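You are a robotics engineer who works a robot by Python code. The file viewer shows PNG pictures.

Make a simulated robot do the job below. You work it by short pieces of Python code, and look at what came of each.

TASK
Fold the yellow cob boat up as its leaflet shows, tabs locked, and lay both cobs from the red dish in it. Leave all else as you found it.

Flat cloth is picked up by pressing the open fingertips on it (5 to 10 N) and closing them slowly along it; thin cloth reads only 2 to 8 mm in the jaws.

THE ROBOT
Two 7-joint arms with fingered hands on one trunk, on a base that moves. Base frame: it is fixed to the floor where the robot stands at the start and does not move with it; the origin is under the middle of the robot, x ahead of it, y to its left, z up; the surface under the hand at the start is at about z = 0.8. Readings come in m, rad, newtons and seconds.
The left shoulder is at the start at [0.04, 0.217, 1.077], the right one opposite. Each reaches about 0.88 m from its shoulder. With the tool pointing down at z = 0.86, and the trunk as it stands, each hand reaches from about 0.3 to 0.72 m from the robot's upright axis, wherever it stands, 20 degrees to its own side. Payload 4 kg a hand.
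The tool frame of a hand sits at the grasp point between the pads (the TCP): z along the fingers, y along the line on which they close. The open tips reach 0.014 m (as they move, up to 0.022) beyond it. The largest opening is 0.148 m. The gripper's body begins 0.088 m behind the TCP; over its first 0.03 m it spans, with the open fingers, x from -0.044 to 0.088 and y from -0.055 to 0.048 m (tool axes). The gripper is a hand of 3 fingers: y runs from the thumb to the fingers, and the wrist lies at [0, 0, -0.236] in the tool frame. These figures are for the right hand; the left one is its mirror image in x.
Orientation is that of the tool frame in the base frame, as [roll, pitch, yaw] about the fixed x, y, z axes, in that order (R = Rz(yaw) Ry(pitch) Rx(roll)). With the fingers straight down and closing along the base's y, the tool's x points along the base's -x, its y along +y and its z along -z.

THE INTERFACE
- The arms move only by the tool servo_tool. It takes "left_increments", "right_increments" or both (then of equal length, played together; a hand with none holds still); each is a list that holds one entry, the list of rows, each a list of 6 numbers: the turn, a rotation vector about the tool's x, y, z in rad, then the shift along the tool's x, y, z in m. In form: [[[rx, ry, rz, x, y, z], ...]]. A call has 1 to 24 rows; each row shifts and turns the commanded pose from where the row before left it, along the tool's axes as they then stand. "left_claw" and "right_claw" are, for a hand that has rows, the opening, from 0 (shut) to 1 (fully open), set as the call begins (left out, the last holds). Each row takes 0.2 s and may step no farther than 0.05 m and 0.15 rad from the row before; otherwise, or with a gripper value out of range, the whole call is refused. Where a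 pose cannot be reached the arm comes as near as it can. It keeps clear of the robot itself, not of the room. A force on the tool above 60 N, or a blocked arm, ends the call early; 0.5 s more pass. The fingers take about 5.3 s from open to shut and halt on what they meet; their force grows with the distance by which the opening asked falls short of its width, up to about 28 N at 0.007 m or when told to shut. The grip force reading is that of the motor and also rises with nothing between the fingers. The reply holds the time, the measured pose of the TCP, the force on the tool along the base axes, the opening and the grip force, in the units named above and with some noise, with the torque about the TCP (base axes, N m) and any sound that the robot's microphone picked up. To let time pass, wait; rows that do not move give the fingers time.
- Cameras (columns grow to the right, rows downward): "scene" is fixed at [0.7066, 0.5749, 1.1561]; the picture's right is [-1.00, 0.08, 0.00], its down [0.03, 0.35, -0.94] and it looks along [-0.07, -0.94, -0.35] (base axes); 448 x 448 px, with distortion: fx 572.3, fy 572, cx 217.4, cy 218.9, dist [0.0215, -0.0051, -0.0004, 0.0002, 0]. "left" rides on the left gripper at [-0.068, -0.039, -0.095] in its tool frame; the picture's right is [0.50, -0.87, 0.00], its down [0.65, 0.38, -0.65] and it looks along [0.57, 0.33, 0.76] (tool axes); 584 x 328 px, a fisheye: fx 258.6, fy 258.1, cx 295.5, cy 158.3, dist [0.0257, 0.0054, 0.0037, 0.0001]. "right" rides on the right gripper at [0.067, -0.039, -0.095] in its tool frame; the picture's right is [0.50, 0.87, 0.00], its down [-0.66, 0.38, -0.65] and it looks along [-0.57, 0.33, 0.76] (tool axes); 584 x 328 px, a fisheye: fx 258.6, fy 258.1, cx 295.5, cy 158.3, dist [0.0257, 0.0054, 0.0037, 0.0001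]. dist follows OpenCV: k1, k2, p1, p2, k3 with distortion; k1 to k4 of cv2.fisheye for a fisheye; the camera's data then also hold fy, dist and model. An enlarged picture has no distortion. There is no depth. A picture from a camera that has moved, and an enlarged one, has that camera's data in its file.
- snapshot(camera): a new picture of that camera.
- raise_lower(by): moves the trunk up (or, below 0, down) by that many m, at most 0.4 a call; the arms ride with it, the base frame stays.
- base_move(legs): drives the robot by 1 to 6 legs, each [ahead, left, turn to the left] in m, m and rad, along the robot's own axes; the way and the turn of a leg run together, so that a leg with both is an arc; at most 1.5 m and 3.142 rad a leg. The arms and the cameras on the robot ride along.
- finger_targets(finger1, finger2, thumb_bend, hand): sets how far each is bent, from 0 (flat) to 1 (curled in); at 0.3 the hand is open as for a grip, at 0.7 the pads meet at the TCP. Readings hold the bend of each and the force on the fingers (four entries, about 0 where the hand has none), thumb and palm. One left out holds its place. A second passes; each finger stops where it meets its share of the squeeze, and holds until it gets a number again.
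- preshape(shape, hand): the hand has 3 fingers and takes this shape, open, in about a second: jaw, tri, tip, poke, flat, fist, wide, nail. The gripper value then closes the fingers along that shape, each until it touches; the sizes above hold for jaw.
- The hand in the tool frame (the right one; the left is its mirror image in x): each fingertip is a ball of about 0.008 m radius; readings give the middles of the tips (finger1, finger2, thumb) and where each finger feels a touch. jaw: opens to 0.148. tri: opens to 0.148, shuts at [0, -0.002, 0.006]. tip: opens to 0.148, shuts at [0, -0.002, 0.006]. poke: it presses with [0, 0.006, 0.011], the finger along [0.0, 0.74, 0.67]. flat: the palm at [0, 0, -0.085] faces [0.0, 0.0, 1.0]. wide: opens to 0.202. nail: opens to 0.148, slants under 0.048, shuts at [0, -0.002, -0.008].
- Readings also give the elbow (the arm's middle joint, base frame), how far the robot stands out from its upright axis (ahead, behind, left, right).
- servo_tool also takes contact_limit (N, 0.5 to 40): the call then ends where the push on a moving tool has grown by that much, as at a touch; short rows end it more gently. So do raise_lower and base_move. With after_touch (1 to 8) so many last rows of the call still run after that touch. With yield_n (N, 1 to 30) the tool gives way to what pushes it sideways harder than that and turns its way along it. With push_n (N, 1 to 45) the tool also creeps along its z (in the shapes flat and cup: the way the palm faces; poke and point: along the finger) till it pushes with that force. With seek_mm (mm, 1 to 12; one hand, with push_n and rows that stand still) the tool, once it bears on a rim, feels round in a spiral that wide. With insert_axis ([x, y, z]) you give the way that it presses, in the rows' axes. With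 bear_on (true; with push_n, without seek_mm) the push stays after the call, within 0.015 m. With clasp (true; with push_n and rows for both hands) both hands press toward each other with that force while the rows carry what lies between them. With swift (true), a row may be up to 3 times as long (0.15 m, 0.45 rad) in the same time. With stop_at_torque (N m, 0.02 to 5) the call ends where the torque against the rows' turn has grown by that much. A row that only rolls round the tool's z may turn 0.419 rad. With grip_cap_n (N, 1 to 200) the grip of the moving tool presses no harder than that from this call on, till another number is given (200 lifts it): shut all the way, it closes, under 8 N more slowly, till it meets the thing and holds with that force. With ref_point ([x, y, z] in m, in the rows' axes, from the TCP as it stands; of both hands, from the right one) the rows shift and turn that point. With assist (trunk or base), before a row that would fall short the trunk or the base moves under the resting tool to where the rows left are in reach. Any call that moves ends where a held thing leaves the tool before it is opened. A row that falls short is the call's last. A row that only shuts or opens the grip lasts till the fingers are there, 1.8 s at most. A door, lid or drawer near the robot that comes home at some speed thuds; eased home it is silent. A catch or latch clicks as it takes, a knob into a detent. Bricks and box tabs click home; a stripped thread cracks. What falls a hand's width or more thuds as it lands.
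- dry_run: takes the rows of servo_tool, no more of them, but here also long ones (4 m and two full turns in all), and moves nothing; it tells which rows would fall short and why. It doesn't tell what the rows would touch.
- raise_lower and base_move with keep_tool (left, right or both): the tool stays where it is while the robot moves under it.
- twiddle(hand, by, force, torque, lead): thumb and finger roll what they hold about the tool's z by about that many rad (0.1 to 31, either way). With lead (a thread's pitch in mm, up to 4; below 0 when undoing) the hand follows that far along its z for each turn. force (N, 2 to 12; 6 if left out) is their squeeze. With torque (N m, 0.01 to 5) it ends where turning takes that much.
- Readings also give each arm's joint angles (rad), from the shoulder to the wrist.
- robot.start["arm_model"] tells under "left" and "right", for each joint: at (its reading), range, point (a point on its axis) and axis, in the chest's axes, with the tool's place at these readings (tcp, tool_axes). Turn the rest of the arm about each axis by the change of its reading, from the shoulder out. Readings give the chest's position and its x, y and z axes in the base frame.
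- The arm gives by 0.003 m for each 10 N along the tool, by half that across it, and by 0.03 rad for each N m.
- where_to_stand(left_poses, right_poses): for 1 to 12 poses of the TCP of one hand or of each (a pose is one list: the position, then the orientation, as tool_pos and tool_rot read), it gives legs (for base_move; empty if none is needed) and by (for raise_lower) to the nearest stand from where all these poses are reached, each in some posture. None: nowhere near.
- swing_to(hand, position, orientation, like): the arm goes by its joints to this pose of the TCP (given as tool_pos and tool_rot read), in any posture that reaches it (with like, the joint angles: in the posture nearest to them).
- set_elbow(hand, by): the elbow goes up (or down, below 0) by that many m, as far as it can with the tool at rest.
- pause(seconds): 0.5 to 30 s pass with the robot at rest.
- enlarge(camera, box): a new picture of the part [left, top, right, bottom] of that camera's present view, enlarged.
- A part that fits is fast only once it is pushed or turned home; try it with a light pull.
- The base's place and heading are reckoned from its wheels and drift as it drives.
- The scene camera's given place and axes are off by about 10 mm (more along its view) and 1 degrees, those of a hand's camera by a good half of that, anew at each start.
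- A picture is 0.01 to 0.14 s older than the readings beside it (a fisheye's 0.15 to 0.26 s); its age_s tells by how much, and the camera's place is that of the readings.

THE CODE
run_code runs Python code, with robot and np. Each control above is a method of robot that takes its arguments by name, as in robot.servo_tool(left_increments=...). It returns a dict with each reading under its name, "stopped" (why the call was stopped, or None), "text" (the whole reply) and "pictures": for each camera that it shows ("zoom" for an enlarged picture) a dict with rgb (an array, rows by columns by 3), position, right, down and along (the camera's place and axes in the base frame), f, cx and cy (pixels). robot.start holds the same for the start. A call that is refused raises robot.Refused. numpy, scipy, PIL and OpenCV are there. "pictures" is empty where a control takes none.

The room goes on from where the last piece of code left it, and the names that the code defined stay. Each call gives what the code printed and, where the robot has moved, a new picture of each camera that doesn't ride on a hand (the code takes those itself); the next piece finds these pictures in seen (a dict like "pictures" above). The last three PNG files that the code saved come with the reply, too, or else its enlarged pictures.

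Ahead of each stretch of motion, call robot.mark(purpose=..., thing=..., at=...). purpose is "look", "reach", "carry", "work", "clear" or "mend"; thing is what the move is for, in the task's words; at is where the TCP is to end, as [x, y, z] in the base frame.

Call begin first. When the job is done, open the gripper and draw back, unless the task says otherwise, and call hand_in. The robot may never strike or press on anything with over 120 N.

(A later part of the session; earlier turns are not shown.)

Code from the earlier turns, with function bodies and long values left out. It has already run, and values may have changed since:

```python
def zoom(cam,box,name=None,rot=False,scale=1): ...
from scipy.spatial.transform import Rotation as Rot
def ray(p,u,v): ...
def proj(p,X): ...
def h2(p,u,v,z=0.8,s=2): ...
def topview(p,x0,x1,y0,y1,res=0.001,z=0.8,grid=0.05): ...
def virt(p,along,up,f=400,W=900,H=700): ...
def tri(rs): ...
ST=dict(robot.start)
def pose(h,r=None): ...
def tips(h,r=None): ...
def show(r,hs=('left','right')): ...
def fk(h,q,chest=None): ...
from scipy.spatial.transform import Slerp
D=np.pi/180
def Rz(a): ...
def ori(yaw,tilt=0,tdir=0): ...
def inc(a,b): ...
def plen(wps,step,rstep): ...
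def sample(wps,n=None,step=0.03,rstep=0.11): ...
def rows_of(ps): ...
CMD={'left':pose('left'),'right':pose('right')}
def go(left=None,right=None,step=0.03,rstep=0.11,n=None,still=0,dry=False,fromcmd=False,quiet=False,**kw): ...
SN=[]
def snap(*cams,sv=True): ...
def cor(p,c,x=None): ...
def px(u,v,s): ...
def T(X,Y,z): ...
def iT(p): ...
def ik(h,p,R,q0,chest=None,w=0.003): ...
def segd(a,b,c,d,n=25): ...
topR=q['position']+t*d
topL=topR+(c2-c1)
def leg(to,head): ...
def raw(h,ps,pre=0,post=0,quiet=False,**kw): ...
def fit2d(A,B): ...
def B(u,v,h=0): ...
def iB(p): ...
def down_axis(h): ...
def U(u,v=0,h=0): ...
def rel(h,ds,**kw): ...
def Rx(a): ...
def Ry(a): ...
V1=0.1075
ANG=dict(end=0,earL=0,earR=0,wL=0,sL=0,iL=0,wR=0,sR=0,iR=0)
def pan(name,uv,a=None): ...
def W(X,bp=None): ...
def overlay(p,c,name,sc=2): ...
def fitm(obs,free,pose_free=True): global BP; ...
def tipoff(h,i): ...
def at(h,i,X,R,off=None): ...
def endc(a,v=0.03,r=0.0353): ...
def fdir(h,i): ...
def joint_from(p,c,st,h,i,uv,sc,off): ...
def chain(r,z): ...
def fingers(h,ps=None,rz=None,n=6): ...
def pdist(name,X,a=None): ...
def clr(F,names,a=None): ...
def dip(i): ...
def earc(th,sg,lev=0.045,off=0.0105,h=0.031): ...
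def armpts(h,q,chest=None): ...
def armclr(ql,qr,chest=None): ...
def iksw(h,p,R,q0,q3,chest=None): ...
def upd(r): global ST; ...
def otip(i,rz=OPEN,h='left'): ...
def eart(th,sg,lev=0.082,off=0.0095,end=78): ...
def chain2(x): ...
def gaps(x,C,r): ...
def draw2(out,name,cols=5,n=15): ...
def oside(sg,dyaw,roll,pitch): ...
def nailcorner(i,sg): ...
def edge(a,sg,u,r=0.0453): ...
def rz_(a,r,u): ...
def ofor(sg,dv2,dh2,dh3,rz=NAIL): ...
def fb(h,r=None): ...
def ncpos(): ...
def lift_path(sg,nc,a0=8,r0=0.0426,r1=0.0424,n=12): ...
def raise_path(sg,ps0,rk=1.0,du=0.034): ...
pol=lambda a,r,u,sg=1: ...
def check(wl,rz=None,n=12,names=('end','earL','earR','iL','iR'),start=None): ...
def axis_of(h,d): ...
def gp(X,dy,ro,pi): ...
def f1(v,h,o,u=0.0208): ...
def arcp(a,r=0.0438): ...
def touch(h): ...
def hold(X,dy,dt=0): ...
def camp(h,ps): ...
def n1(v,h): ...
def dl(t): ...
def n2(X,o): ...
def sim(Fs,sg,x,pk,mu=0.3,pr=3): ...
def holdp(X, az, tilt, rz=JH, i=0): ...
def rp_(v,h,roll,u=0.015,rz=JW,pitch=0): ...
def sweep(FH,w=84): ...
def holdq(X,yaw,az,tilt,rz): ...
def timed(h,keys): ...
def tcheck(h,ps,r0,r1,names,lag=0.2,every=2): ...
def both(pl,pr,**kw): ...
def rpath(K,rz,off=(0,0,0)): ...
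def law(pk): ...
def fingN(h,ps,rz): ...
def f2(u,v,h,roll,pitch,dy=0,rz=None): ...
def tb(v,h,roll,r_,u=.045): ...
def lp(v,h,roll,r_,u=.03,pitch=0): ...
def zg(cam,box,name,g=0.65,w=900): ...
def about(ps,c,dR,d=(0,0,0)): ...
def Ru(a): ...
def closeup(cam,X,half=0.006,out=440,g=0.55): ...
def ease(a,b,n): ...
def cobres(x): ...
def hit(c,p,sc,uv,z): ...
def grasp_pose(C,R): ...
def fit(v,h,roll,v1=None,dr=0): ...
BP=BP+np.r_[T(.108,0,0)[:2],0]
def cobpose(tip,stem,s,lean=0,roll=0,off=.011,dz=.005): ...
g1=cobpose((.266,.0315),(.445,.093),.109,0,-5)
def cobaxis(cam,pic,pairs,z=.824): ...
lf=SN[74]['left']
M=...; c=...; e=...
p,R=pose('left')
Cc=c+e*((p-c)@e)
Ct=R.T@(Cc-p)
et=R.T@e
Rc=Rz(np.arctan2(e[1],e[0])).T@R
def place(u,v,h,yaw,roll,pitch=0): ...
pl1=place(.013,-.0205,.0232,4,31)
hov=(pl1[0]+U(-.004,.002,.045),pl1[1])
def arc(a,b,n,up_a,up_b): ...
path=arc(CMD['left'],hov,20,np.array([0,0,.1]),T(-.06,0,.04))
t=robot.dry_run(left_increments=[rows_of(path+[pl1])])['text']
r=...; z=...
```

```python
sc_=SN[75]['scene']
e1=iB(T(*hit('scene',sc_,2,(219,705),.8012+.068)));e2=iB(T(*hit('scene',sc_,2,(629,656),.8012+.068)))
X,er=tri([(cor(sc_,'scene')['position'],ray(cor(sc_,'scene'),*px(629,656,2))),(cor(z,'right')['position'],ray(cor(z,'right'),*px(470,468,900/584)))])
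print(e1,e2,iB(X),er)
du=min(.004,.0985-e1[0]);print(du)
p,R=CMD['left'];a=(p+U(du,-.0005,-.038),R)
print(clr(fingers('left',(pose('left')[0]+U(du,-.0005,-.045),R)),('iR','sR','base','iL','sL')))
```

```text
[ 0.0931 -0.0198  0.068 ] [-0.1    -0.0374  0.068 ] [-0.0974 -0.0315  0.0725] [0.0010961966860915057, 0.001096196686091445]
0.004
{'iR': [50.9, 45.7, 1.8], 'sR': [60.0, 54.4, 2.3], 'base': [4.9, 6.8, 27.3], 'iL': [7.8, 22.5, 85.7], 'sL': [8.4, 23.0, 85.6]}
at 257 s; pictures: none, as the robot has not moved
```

```python
p,R=CMD['left'];a=(p+U(.004,-.0005,-.036),R)
r=raw('left',ease((p,R),a,5),quiet=True);print(r['stopped'],fb('left'),r['left_finger forces'])
if not r['stopped'] and fb('left')[2]<-1:
    r=raw('left',sample([a,(a[0]+[0,0,-.012],R)],5),contact_limit=2.5)
print(iB(pose('left')[0]),[iB(t).round(4) for t in tips('left')],fb('left'))
s=snap('scene','left')
```

```text
None [-0.4137 -0.4887 -1.8   ] [9.1, 15.6, 0.1, 0.1, 23.1, 0.0]
t 259.6 stopped: None
left pos [0.6899, 0.1405, 0.8215] rot [-2.701, -0.057, -2.943] F [0.4, 0.5, -2.1] w 0.0527 gf 17.5 ff [9.0, 15.8, 0.0, 0.0, 23.2, 0.0] bend [0.63, 0.61, 0.52]
  tips(tool) [[-0.0182, 0.0129, 0.0047], [0.0215, 0.0141, 0.0045], [-0.0006, -0.0403, 0.0058]] elbow [0.4446, 0.3932, 1.0742] q [1.58, 0.951, -1.73, 1.178, -1.541, 1.337, -1.143]
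  * left_touch [[-0.019, 0.0057, 0.0042], [0.0203, 0.0108, 0.0047], [-0.0001, -0.0365, 0.0059]]
  * left joints allow a turn about the tool's z of [1.745, -4.189]
[ 0.0122 -0.0066  0.0203] [array([0.0279, 0.0059, 0.0095]), array([-0.0113,  0.0003,  0.0115]), array([ 0.0201, -0.0448,  0.0322])] [ 0.4137  0.4887 -2.1   ]
snap 76
at 260 s; pictures: scene, scene.png, left.png
```

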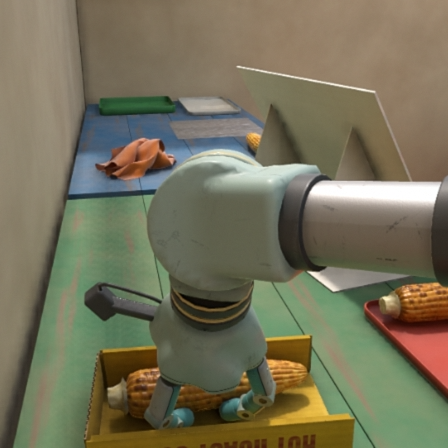

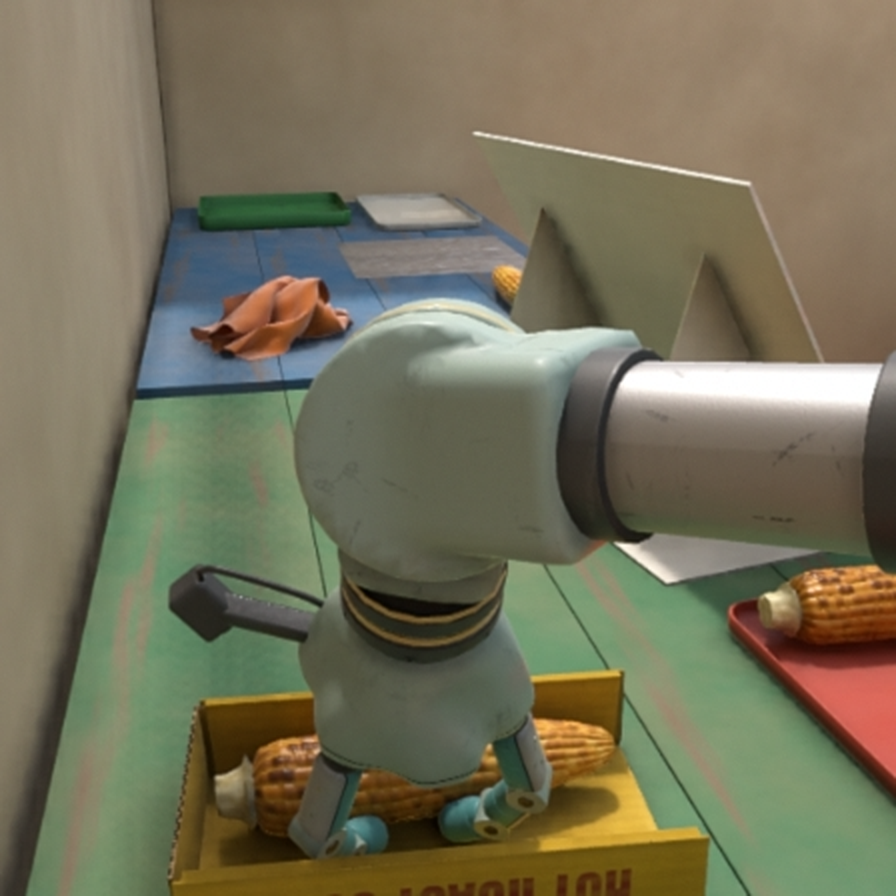

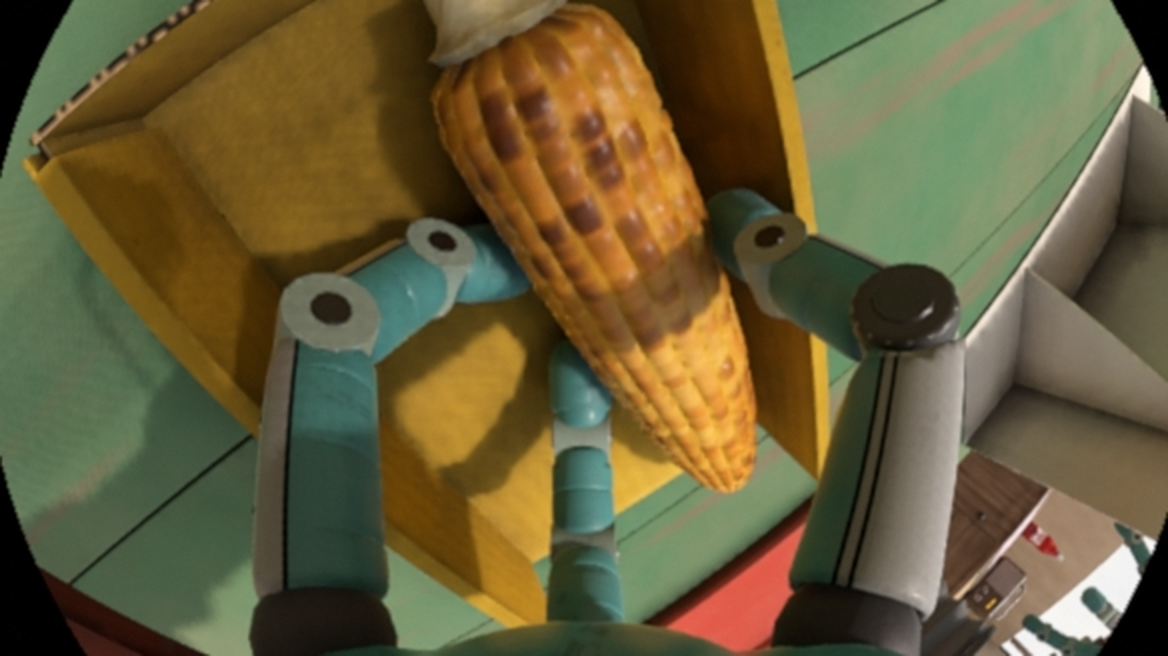

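```python
p,R=CMD['left']
ps=[(p,R),(p,R),(p+U(0,.0005,.002),R),(p+U(0,.001,.005),R),(p+U(0,.002,.011),R),(p+U(0,.003,.02),R),(p+U(0,.004,.033),R),(p+U(-.002,.004,.048),R),(p+U(-.008,.003,.06),R)]
robot.mark(purpose='clear',thing='first cob',at=[float(x) for x in ps[-1][0]])
r=raw('left',ps,left_claw=0.46)
s=snap('scene','left')
```

```text
t 262.5 stopped: None
left pos [0.6809, 0.1417, 0.8818] rot [-2.703, -0.055, -2.94] F [-0.3, 0.4, -0.4] w 0.0669 gf 0.0 ff [0.0, 0.0, 0.0, 0.0, 0.1, 0.0] bend [0.51, 0.51, 0.52]
  tips(tool) [[-0.0371, 0.0208, 0.0066], [0.0376, 0.0206, 0.0063], [-0.0003, -0.0419, 0.0057]] elbow [0.4403, 0.4055, 1.1045] q [1.709, 0.979, -1.735, 1.239, -1.585, 1.459, -1.115]
  * left joints allow a turn about the tool's z of [1.745, -4.014]
snap 77
at 263 s; pictures: scene, scene.png, left.png
```

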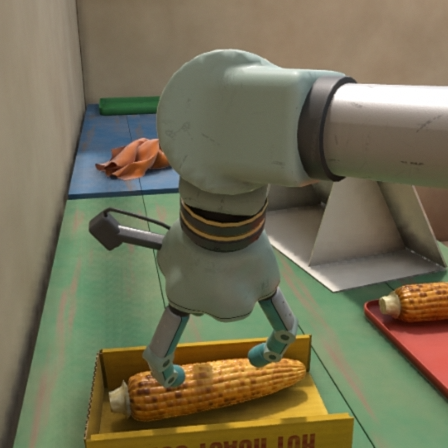

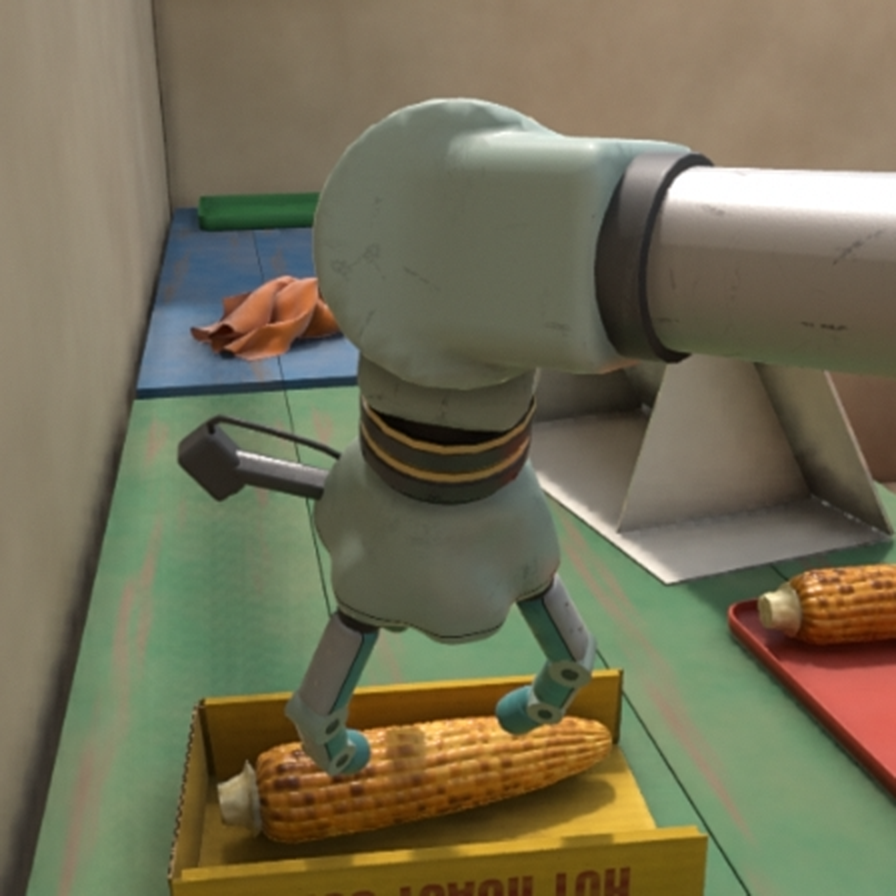

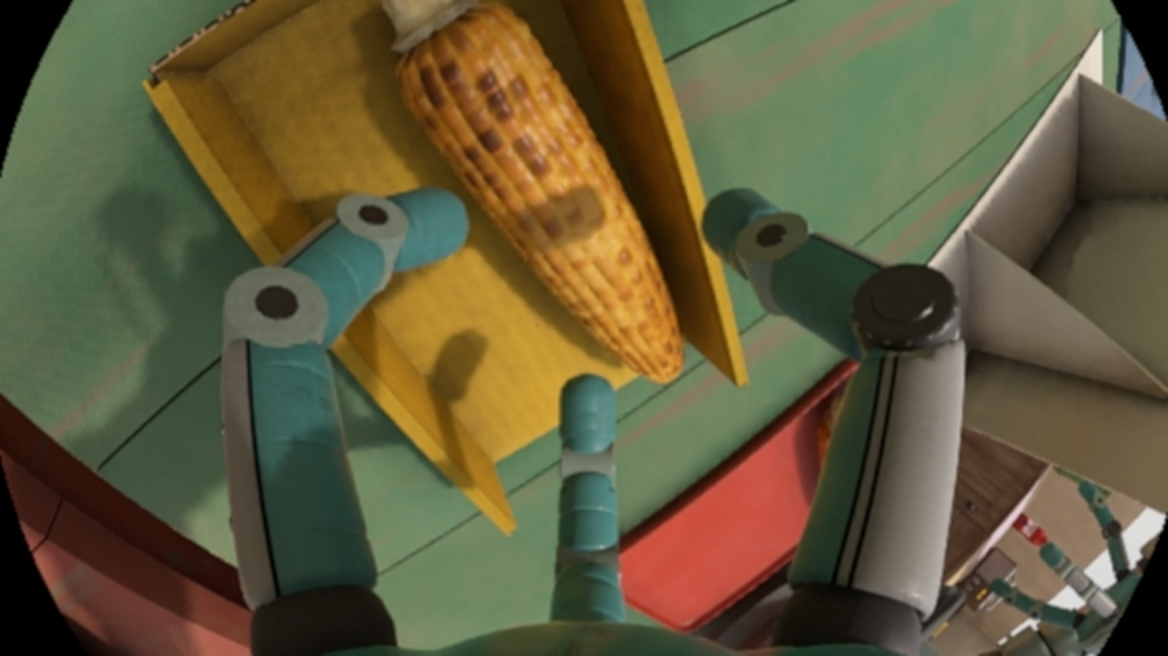

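```python
lf=SN[77]['left'];sc_=SN[77]['scene']
fitm([('left',lf,2,(146,86),'wL',(.1065,V1)),('left',lf,2,(510,534),'wL',(-.1065,V1)),('left',lf,2,(746,384),'wR',(-.1065,-V1)),('scene',sc_,2,(205,700),'wR',(.1065,-V1)),('scene',sc_,2,(622,671),'wR',(-.1065,-V1)),('scene',sc_,2,(706,835),'wL',(-.1065,V1))],[])
c,e,M=cobaxis('left',lf,[((402,95),(522,22)),((440,157),(562,82)),((485,213),(600,143)),((535,273),(640,220)),((590,328),(672,290)),((632,367),(684,345))],.8243)
print(np.array([iB(m) for m in M]).round(4))
c,e,M=cobaxis('scene',sc_,[((280,744),(295,843)),((400,725),(412,822)),((480,717),(492,803)),((575,717),(582,775))],.8243)
print(np.array([iB(m) for m in M]).round(4))
print(iB(T(*hit('scene',sc_,2,(221,804),.8243))),iB(T(*hit('scene',sc_,2,(612,741),.8243))))
```

```text
BP [0.687  0.0805 0.8012] 2.28 {'end': 87.5, 'earL': 90, 'earR': 90, 'wL': 90, 'sL': 90, 'iL': 88, 'wR': 90, 'sR': 90, 'iR': 88} res mm [1.6 1.5 1.5 1.5 1.7 3.3]
[[ 0.0662 -0.013   0.0231]
 [ 0.0429 -0.0158  0.0231]
 [ 0.0181 -0.0202  0.0231]
 [-0.0141 -0.0249  0.0231]
 [-0.05   -0.0313  0.0231]
 [-0.0811 -0.0348  0.0231]]
[[ 0.0662 -0.0135  0.0231]
 [ 0.0109 -0.0207  0.0231]
 [-0.0281 -0.0258  0.0231]
 [-0.0745 -0.0306  0.0231]]
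[ 0.096  -0.0097  0.0231] [-0.0917 -0.0323  0.0231]
at 263 s; pictures: none, as the robot has not moved
```

```python
SS=np.array([0,.004,.012,.04,.075,.105,.135,.16,.17,.175,.189]);RR=np.array([.002,.008,.011,.017,.0205,.022,.022,.0215,.016,.014,.009])
def cobdist(X,tip,e):
    s=np.linspace(0,.189,95);r_=np.interp(s,SS,RR);a=(X-tip)@e;rad=np.linalg.norm(X-tip-a[:,None]*e,axis=1)
    dd=np.hypot(a[:,None]-s,rad[:,None]-r_).min(1);return np.where((a>0)&(a<.189)&(rad<np.interp(a,SS,RR)),-dd,dd)
C1tip=np.array([-.0917,-.0345,.0232]);C1e=np.array([.096,-.0095,.0232])-C1tip;C1e/=np.linalg.norm(C1e)
g2=cobpose((.272,-.048),(.461,-.055),.062,8,0,off=.0105)
pre2=(g2[0]+T(.004,0,.06),g2[1])
path=arc(CMD['left'],pre2,16,T(-.06,0,.03),T(.04,.03,.03))
print(max(np.linalg.norm(x[3:]) for x in rows_of(path)),max(np.linalg.norm(x[:3]) for x in rows_of(path)))
t=robot.dry_run(left_increments=[rows_of(path+[g2])])['text'];print(t)
ql=np.array(ST['left_joint angles']);st=np.vstack([np.linspace(topL,topR,30),np.linspace(topL,T(.36,-.19,.8),20)]);mn=1
for ps in path[::2]+[g2]:
    ql,e=iksw('left',*ps,ql,-1.85);a,ra=armpts('left',ql);d=float(np.min(np.linalg.norm(a[:,None]-st[None],axis=-1)-ra[:,None]));dc=np.linalg.norm(W(camp('left',ps))-st,axis=1).min();mn=min(mn,d,dc-.03)
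    print(ql.round(2),round(e,4),armclr(ql,ST['right_joint angles']),round(d,3),round(dc,3))
if t.startswith('every row') and mn>.04:
    robot.mark(purpose='reach',thing='second cob in the red dish',at=[float(x) for x in g2[0]])
    r=raw('left',path,left_claw=.54)
    print(iT(pre2[0]),iT(pose('left')[0]))
    s=snap('scene','left','right')
```

```text
0.046738815498686456 0.07249050750738595
every row is in reach
left fingertips at the last pose, as now bent (base frame): [[0.371, 0.015, 0.826], [0.298, 0.01, 0.816], [0.338, -0.05, 0.821]]
[ 1.76  0.97 -1.85  1.23 -1.49  1.4  -1.13] 0.0 (0.329, 0.327) 0.327 0.407
[ 1.78  0.98 -1.85  1.28 -1.51  1.4  -1.09] 0.0 (0.329, 0.321) 0.321 0.4
[ 1.82  1.03 -1.85  1.45 -1.58  1.39 -0.96] 0.0 (0.329, 0.296) 0.296 0.37
[ 1.88  1.05 -1.85  1.73 -1.73  1.43 -0.69] 0.0 (0.329, 0.24) 0.24 0.305
[ 1.94  0.96 -1.85  2.04 -1.88  1.52 -0.36] 0.0 (0.309, 0.172) 0.172 0.215
[ 1.98  0.74 -1.85  2.23 -1.94  1.6  -0.04] 0.0 (0.206, 0.13) 0.126 0.138
[ 1.99  0.54 -1.85  2.29 -1.93  1.62  0.18] 0.0 (0.134, 0.129) 0.116 0.102
[ 1.98  0.44 -1.85  2.29 -1.93  1.61  0.27] 0.0 (0.102, 0.137) 0.116 0.093
[ 1.98  0.41 -1.85  2.29 -1.94  1.61  0.3 ] 0.0 (0.095, 0.14) 0.116 0.091
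[ 1.78  0.4  -1.85  2.31 -2.17  1.68  0.35] 0.0 (0.093, 0.135) 0.113 0.094
t 266.5 stopped: None
left pos [0.337, -0.0092, 0.8893] rot [3.137, 0.141, -3.082] F [0.0, 0.3, -0.7] w 0.0794 gf 0.1 ff [0.1, 0.0, 0.1, 0.0, 0.0, 0.1] bend [0.48, 0.48, 0.49]
  tips(tool) [[-0.0413, 0.0235, 0.0064], [0.041, 0.0239, 0.0059], [0.0003, -0.0472, 0.0057]] elbow [0.4548, 0.2148, 1.1855] q [1.911, 0.422, -1.777, 2.293, -2.0, 1.714, 0.271]
  * left joints allow a turn about the tool's z of [3.316, -3.491]
[ 0.3377 -0.0398  0.889 ] [ 0.3346 -0.0415  0.8893]
snap 78
at 267 s; pictures: scene, scene.png, left.png, right.png
```

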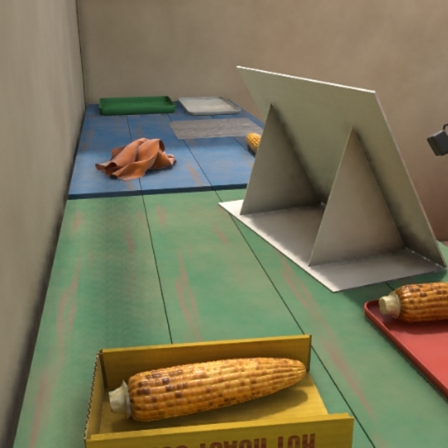

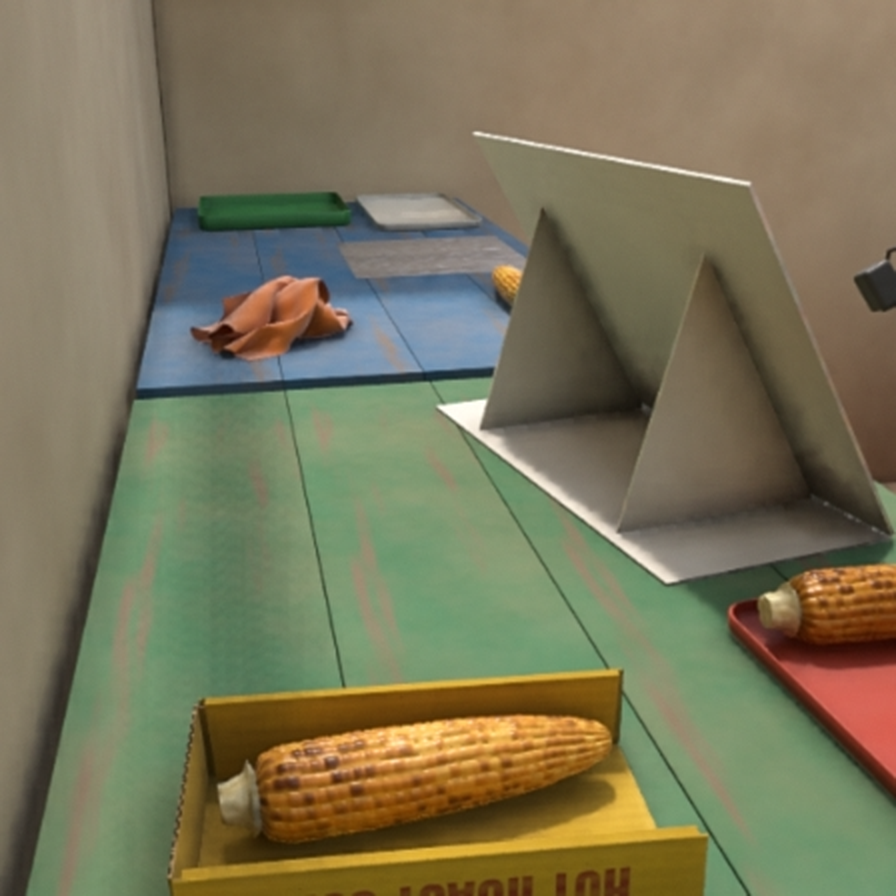

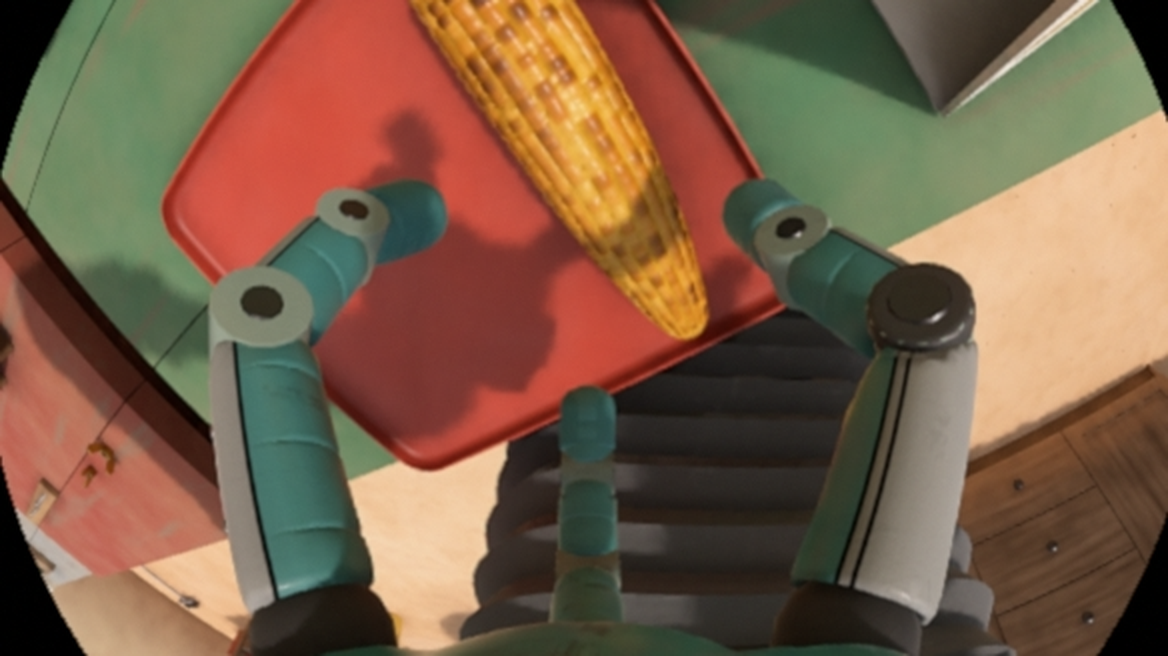

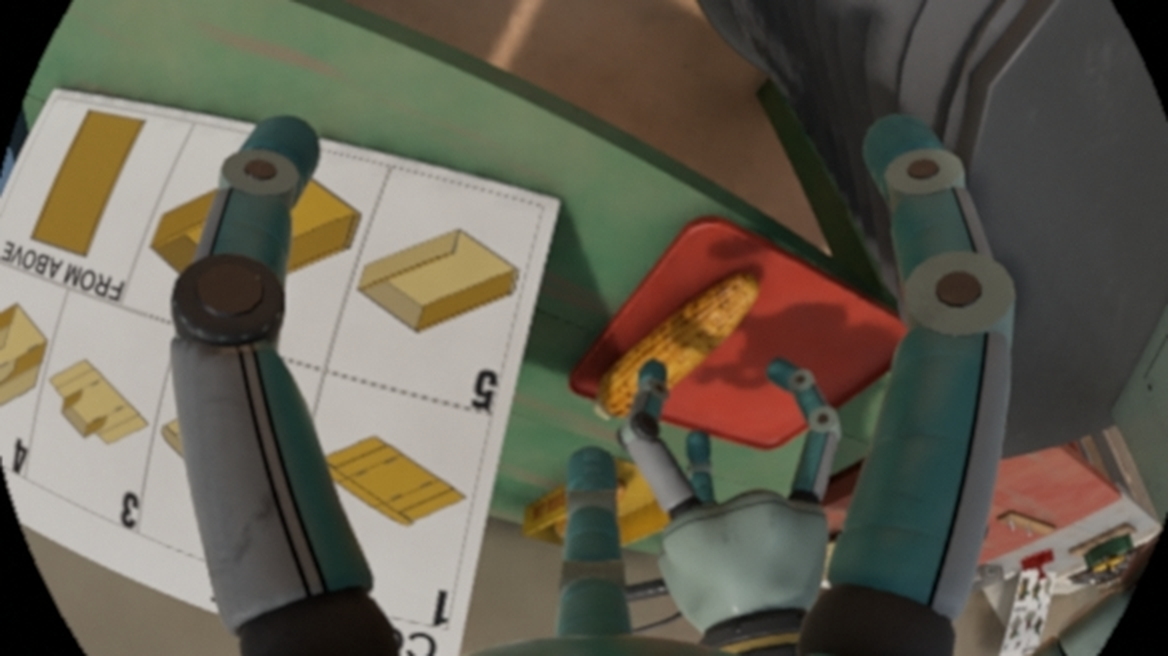

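```python
lf=SN[78]['left']
c,e,M=cobaxis('left',lf,[((455,72),(575,2)),((500,135),(615,70)),((548,203),(652,145)),((600,270),(685,220)),((650,317),(705,290))])
print(iT(M).round(4),np.arctan2(e[1],e[0])/D-5.5,hit('left',lf,2,(692,337),.824),[hit('left',lf,2,uv,.8135) for uv in [(655,2),(710,85),(760,170)]])
```

```text
[[ 0.4012 -0.0523  0.824 ]
 [ 0.3749 -0.052   0.824 ]
 [ 0.3459 -0.0509  0.824 ]
 [ 0.3146 -0.0504  0.824 ]
 [ 0.2857 -0.0502  0.824 ]] -1.1132493479109336 [ 0.2683 -0.0483  0.824 ] [array([ 0.3871, -0.0967,  0.8135]), array([ 0.3529, -0.0991,  0.8135]), array([ 0.3163, -0.1015,  0.8135])]
at 267 s; pictures: none, as the robot has not moved
```

```python
g2=cobpose((.272,-.0497),(.461,-.054),.064,8,0,off=.0105)
g2c=(g2[0]+T(.003,.0015,0),g2[1])
r=raw('left',ease(CMD['left'],g2c,6),quiet=True); print(r['stopped'],fb('left'),r['left_finger forces'],iT(pose('left')[0]),iT(g2[0]))
if not r['stopped'] and max(r['left_finger forces'])<1 and fb('left')[2]<2:
    r=raw('left',[g2c,g2c],left_claw=0,grip_cap_n=20)
print([iT(t).round(4) for t in tips('left')])
s=snap('scene','left','right')
```

```text
None [ 0.3798 -0.5155 -0.5   ] [0.0, 0.0, 0.0, 0.0, 0.0, 0.1] [ 0.3366 -0.0385  0.8267] [ 0.3355 -0.0406  0.829 ]
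t 270.7 stopped: None
left pos [0.3385, -0.0064, 0.8262] rot [3.135, 0.139, -3.069] F [0.7, -0.5, 0.0] w 0.0421 gf 20.1 ff [7.7, 11.5, 0.0, 0.0, 18.5, 0.1] bend [0.68, 0.71, 0.55]
  tips(tool) [[-0.0109, 0.0117, -0.0008], [0.0047, 0.0126, 0.0002], [0.0004, -0.0342, 0.005]] elbow [0.4651, 0.2004, 1.1417] q [1.785, 0.407, -1.878, 2.309, -2.166, 1.662, 0.363]
  * left_mean force [-0.01, 0.11, 0.08]
  * left_touch [[-0.0114, 0.0059, -0.0005], [0.0049, 0.0068, -0.0015], [-0.0012, -0.0293, 0.003]]
  * right_mean force [-0.1, 0.11, -0.28]
  * left joints allow a turn about the tool's z of [3.665, -3.316]
[array([ 0.3473, -0.0274,  0.8286]), array([ 0.332 , -0.0261,  0.8254]), array([ 0.3359, -0.073 ,  0.821 ])]
snap 79
at 271 s; pictures: scene, scene.png, left.png, right.png
```

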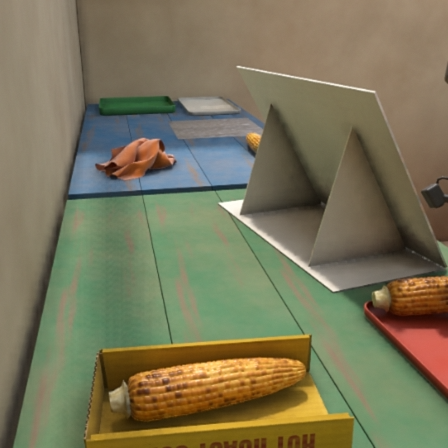

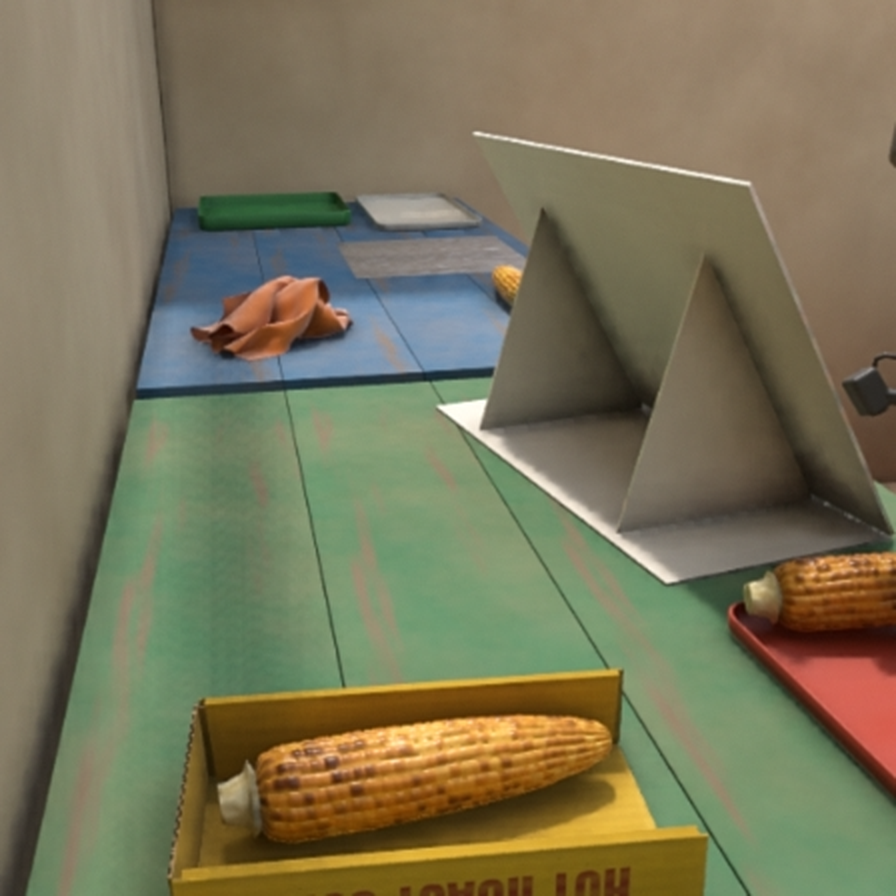

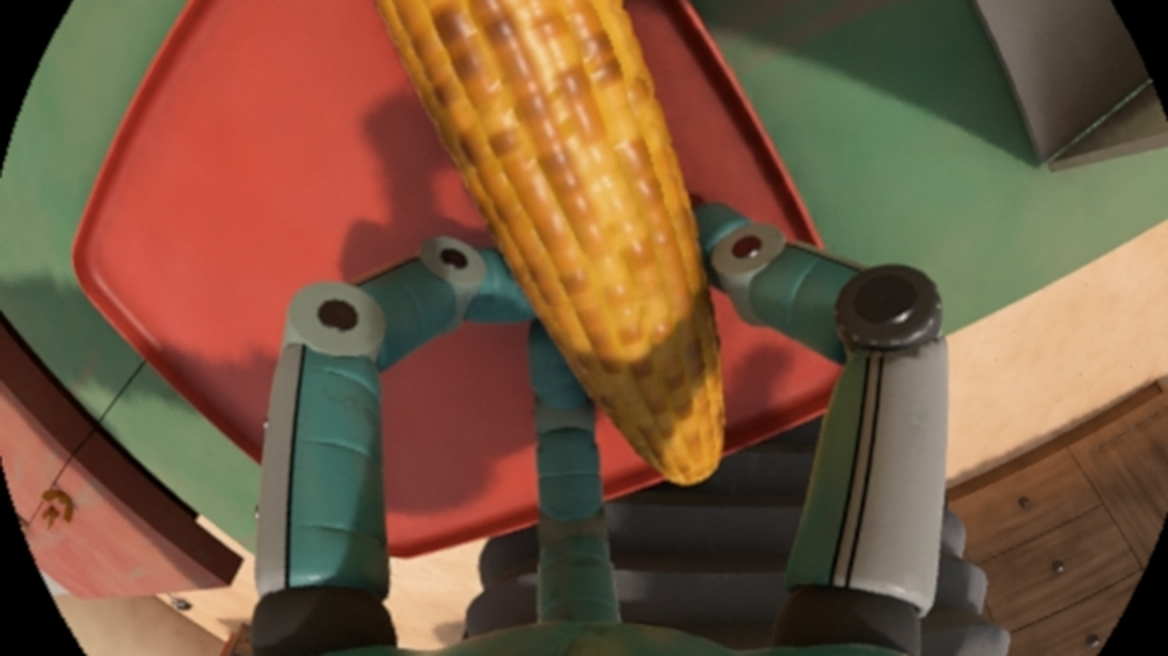

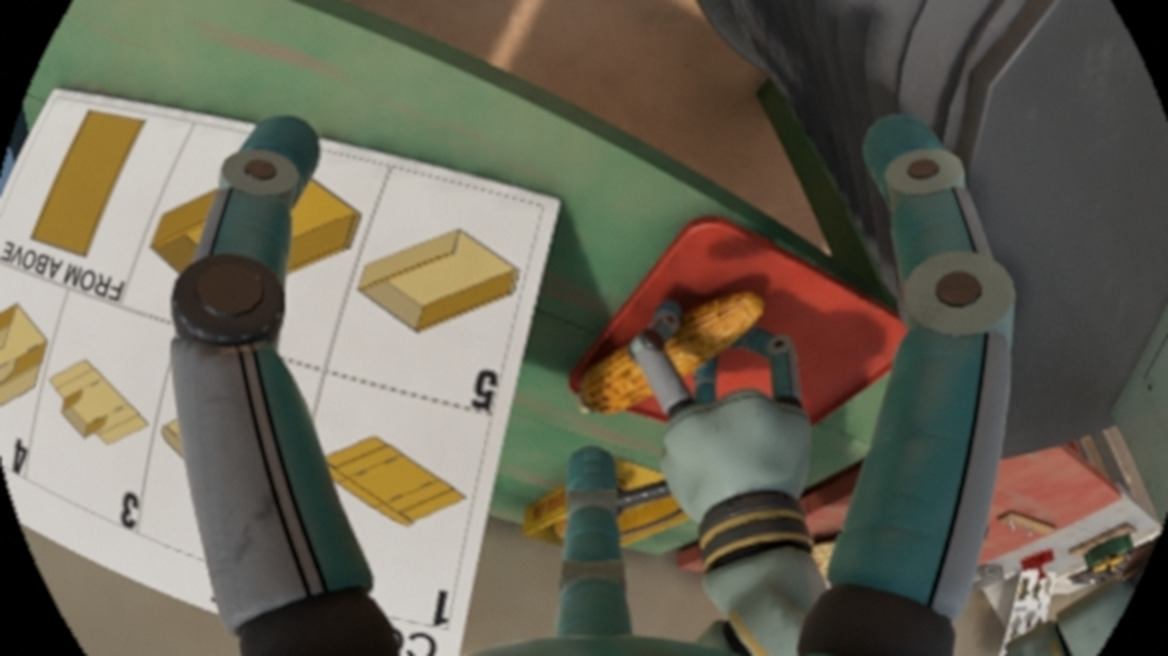

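```python
p,R=CMD['left']
robot.mark(purpose='carry',thing='second cob',at=[float(x) for x in W(np.array([-.03,.03,.045]))])
r=raw('left',ease((p,R),(p+T(.002,.002,.028),R),5))
s=snap('scene','left','right')
```

```text
t 272.1 stopped: None
left pos [0.3404, -0.0066, 0.8538] rot [3.134, 0.138, -3.071] F [0.7, 0.0, -1.9] w 0.0403 gf 20.0 ff [11.0, 9.8, 0.1, 0.0, 17.8, 0.1] bend [0.69, 0.73, 0.56]
  tips(tool) [[-0.0101, 0.0108, 0.0004], [0.0021, 0.0086, -0.0003], [0.0001, -0.0332, 0.0048]] elbow [0.4604, 0.2122, 1.161] q [1.845, 0.426, -1.831, 2.304, -2.086, 1.684, 0.312]
  * left_touch [[-0.0101, 0.0073, -0.0004], [-0.0003, 0.0049, -0.0025], [-0.0015, -0.0286, 0.003]]
  * left joints allow a turn about the tool's z of [3.491, -3.316]
snap 80
at 272 s; pictures: scene, scene.png, left.png, right.png
```

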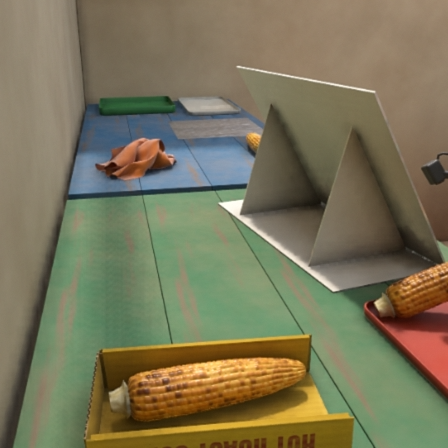

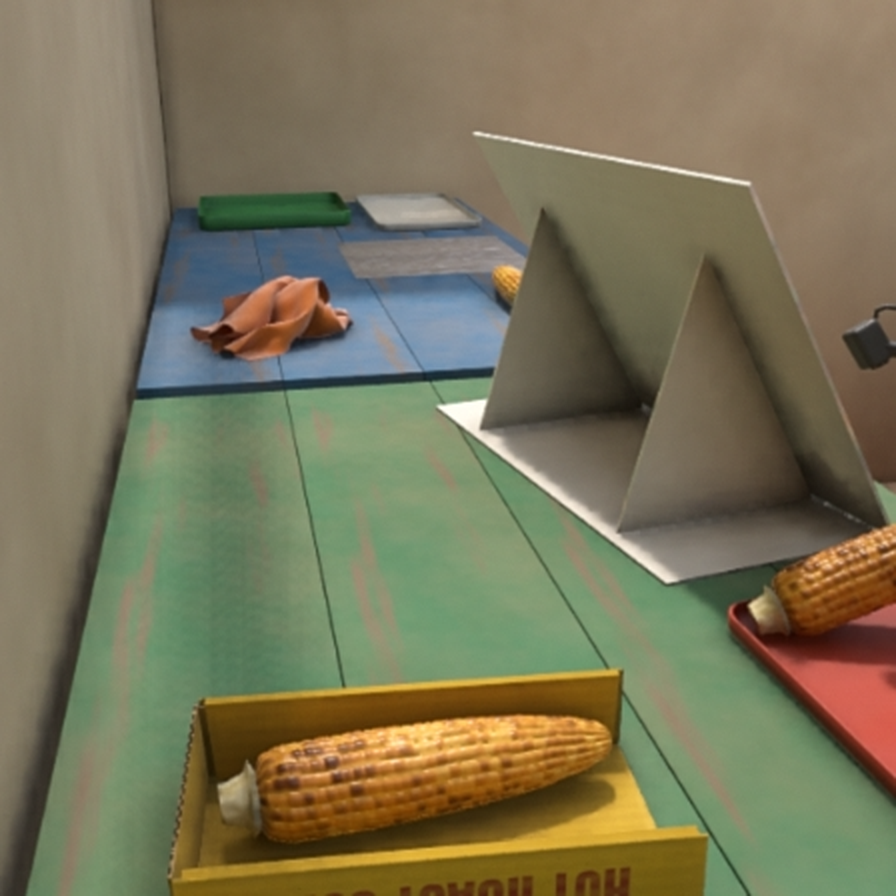

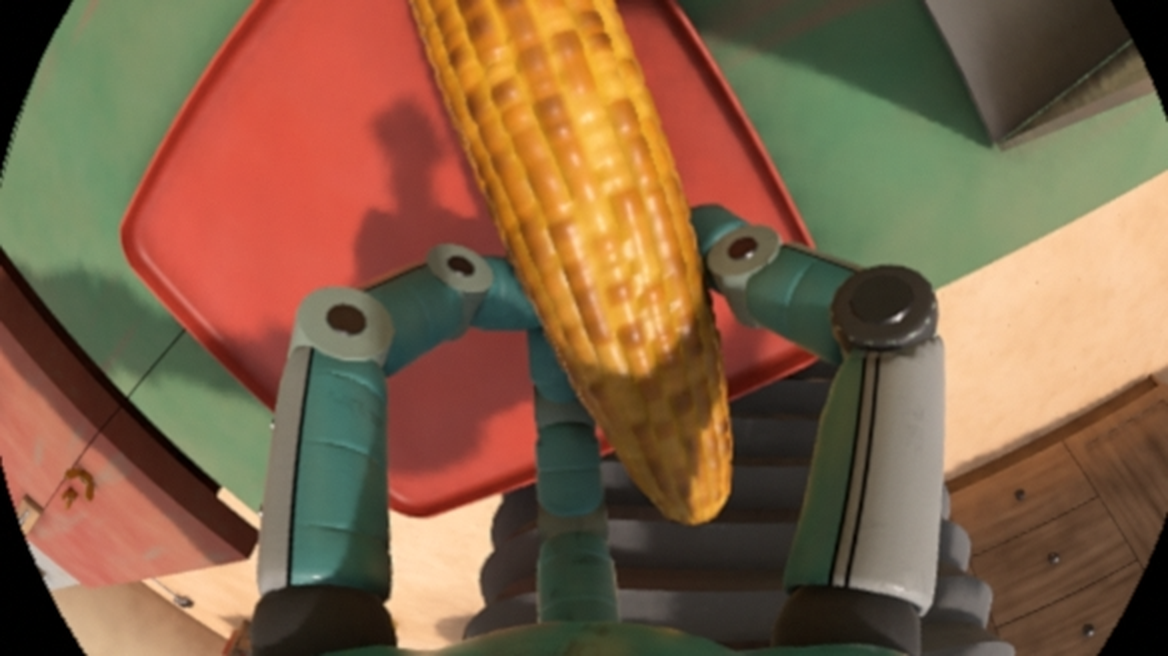

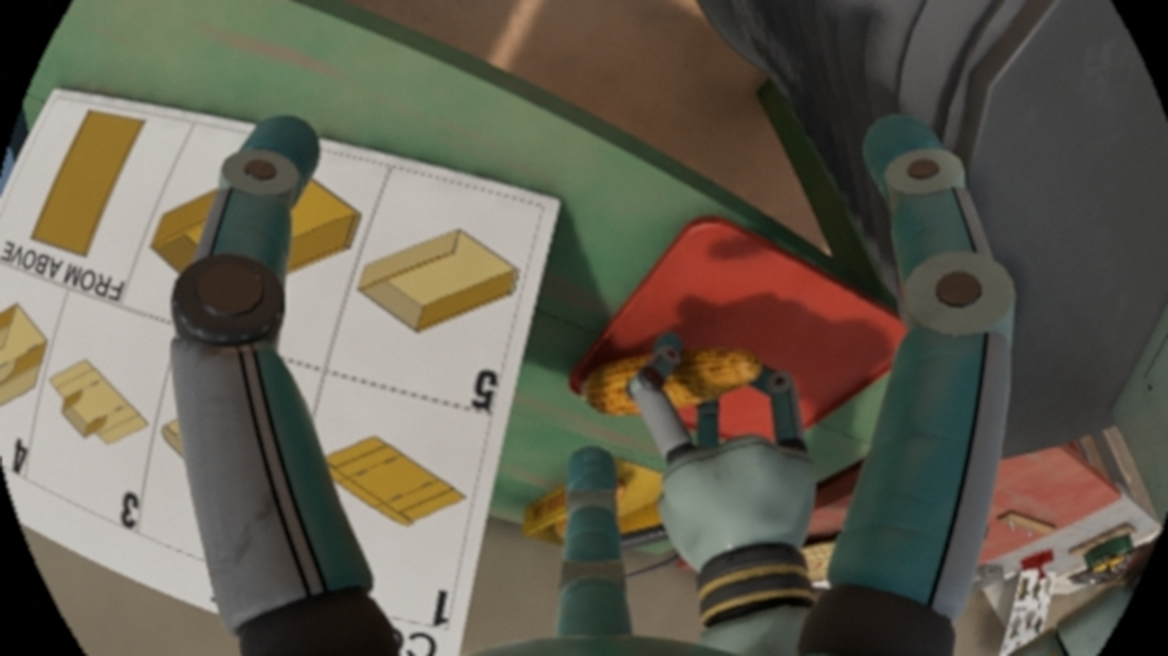

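```python
stem=hit('scene',SN[79]['scene'],2,(749,598),.824)[:2];gp=np.array([.338,-.051]);e=(stem-gp)/np.linalg.norm(stem-gp);tip=stem-.189*e;print(stem,tip)
g2=cobpose(tip,stem,.094,8,0,off=.0115,dz=.007)
p,R=CMD['left'];off=p-pose('left')[0];print(off)
g2d=(g2[0]+off,g2[1]);print(iT(g2[0]),[iT(g2[0]+g2[1]@otip(i,(.048,.006))).round(3) for i in range(3)])
robot.mark(purpose='mend',thing='second cob',at=[float(x) for x in g2[0]])
r=raw('left',ease((p,R),g2c,4),quiet=True)
r=raw('left',[g2c]*4+ease(g2c,g2d,5)[1:],left_claw=.54)
s=snap('scene','left','right')
```

```text
[ 0.463 -0.074] [ 0.2771 -0.0398]
[0.0021 0.0023 0.0032]
[ 0.3707 -0.0453  0.8309] [array([ 0.416, -0.029,  0.831]), array([ 0.335, -0.014,  0.819]), array([ 0.363, -0.093,  0.825])]
t 276.9 stopped: None
left pos [0.3753, -0.0093, 0.8325] rot [3.131, 0.138, 3.059] F [0.6, -0.5, 0.0] w 0.0798 gf 0.1 ff [0.0, 0.0, 0.1, 0.1, 0.2, 0.0] bend [0.48, 0.49, 0.48]
  tips(tool) [[-0.0417, 0.0247, 0.0055], [0.0417, 0.0239, 0.0068], [-0.0002, -0.0479, 0.0061]] elbow [0.4659, 0.2279, 1.153] q [1.824, 0.471, -1.909, 2.227, -2.119, 1.599, 0.084]
  * left joints allow a turn about the tool's z of [3.316, -3.491]
snap 81
at 277 s; pictures: scene, scene.png, left.png, right.png
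```

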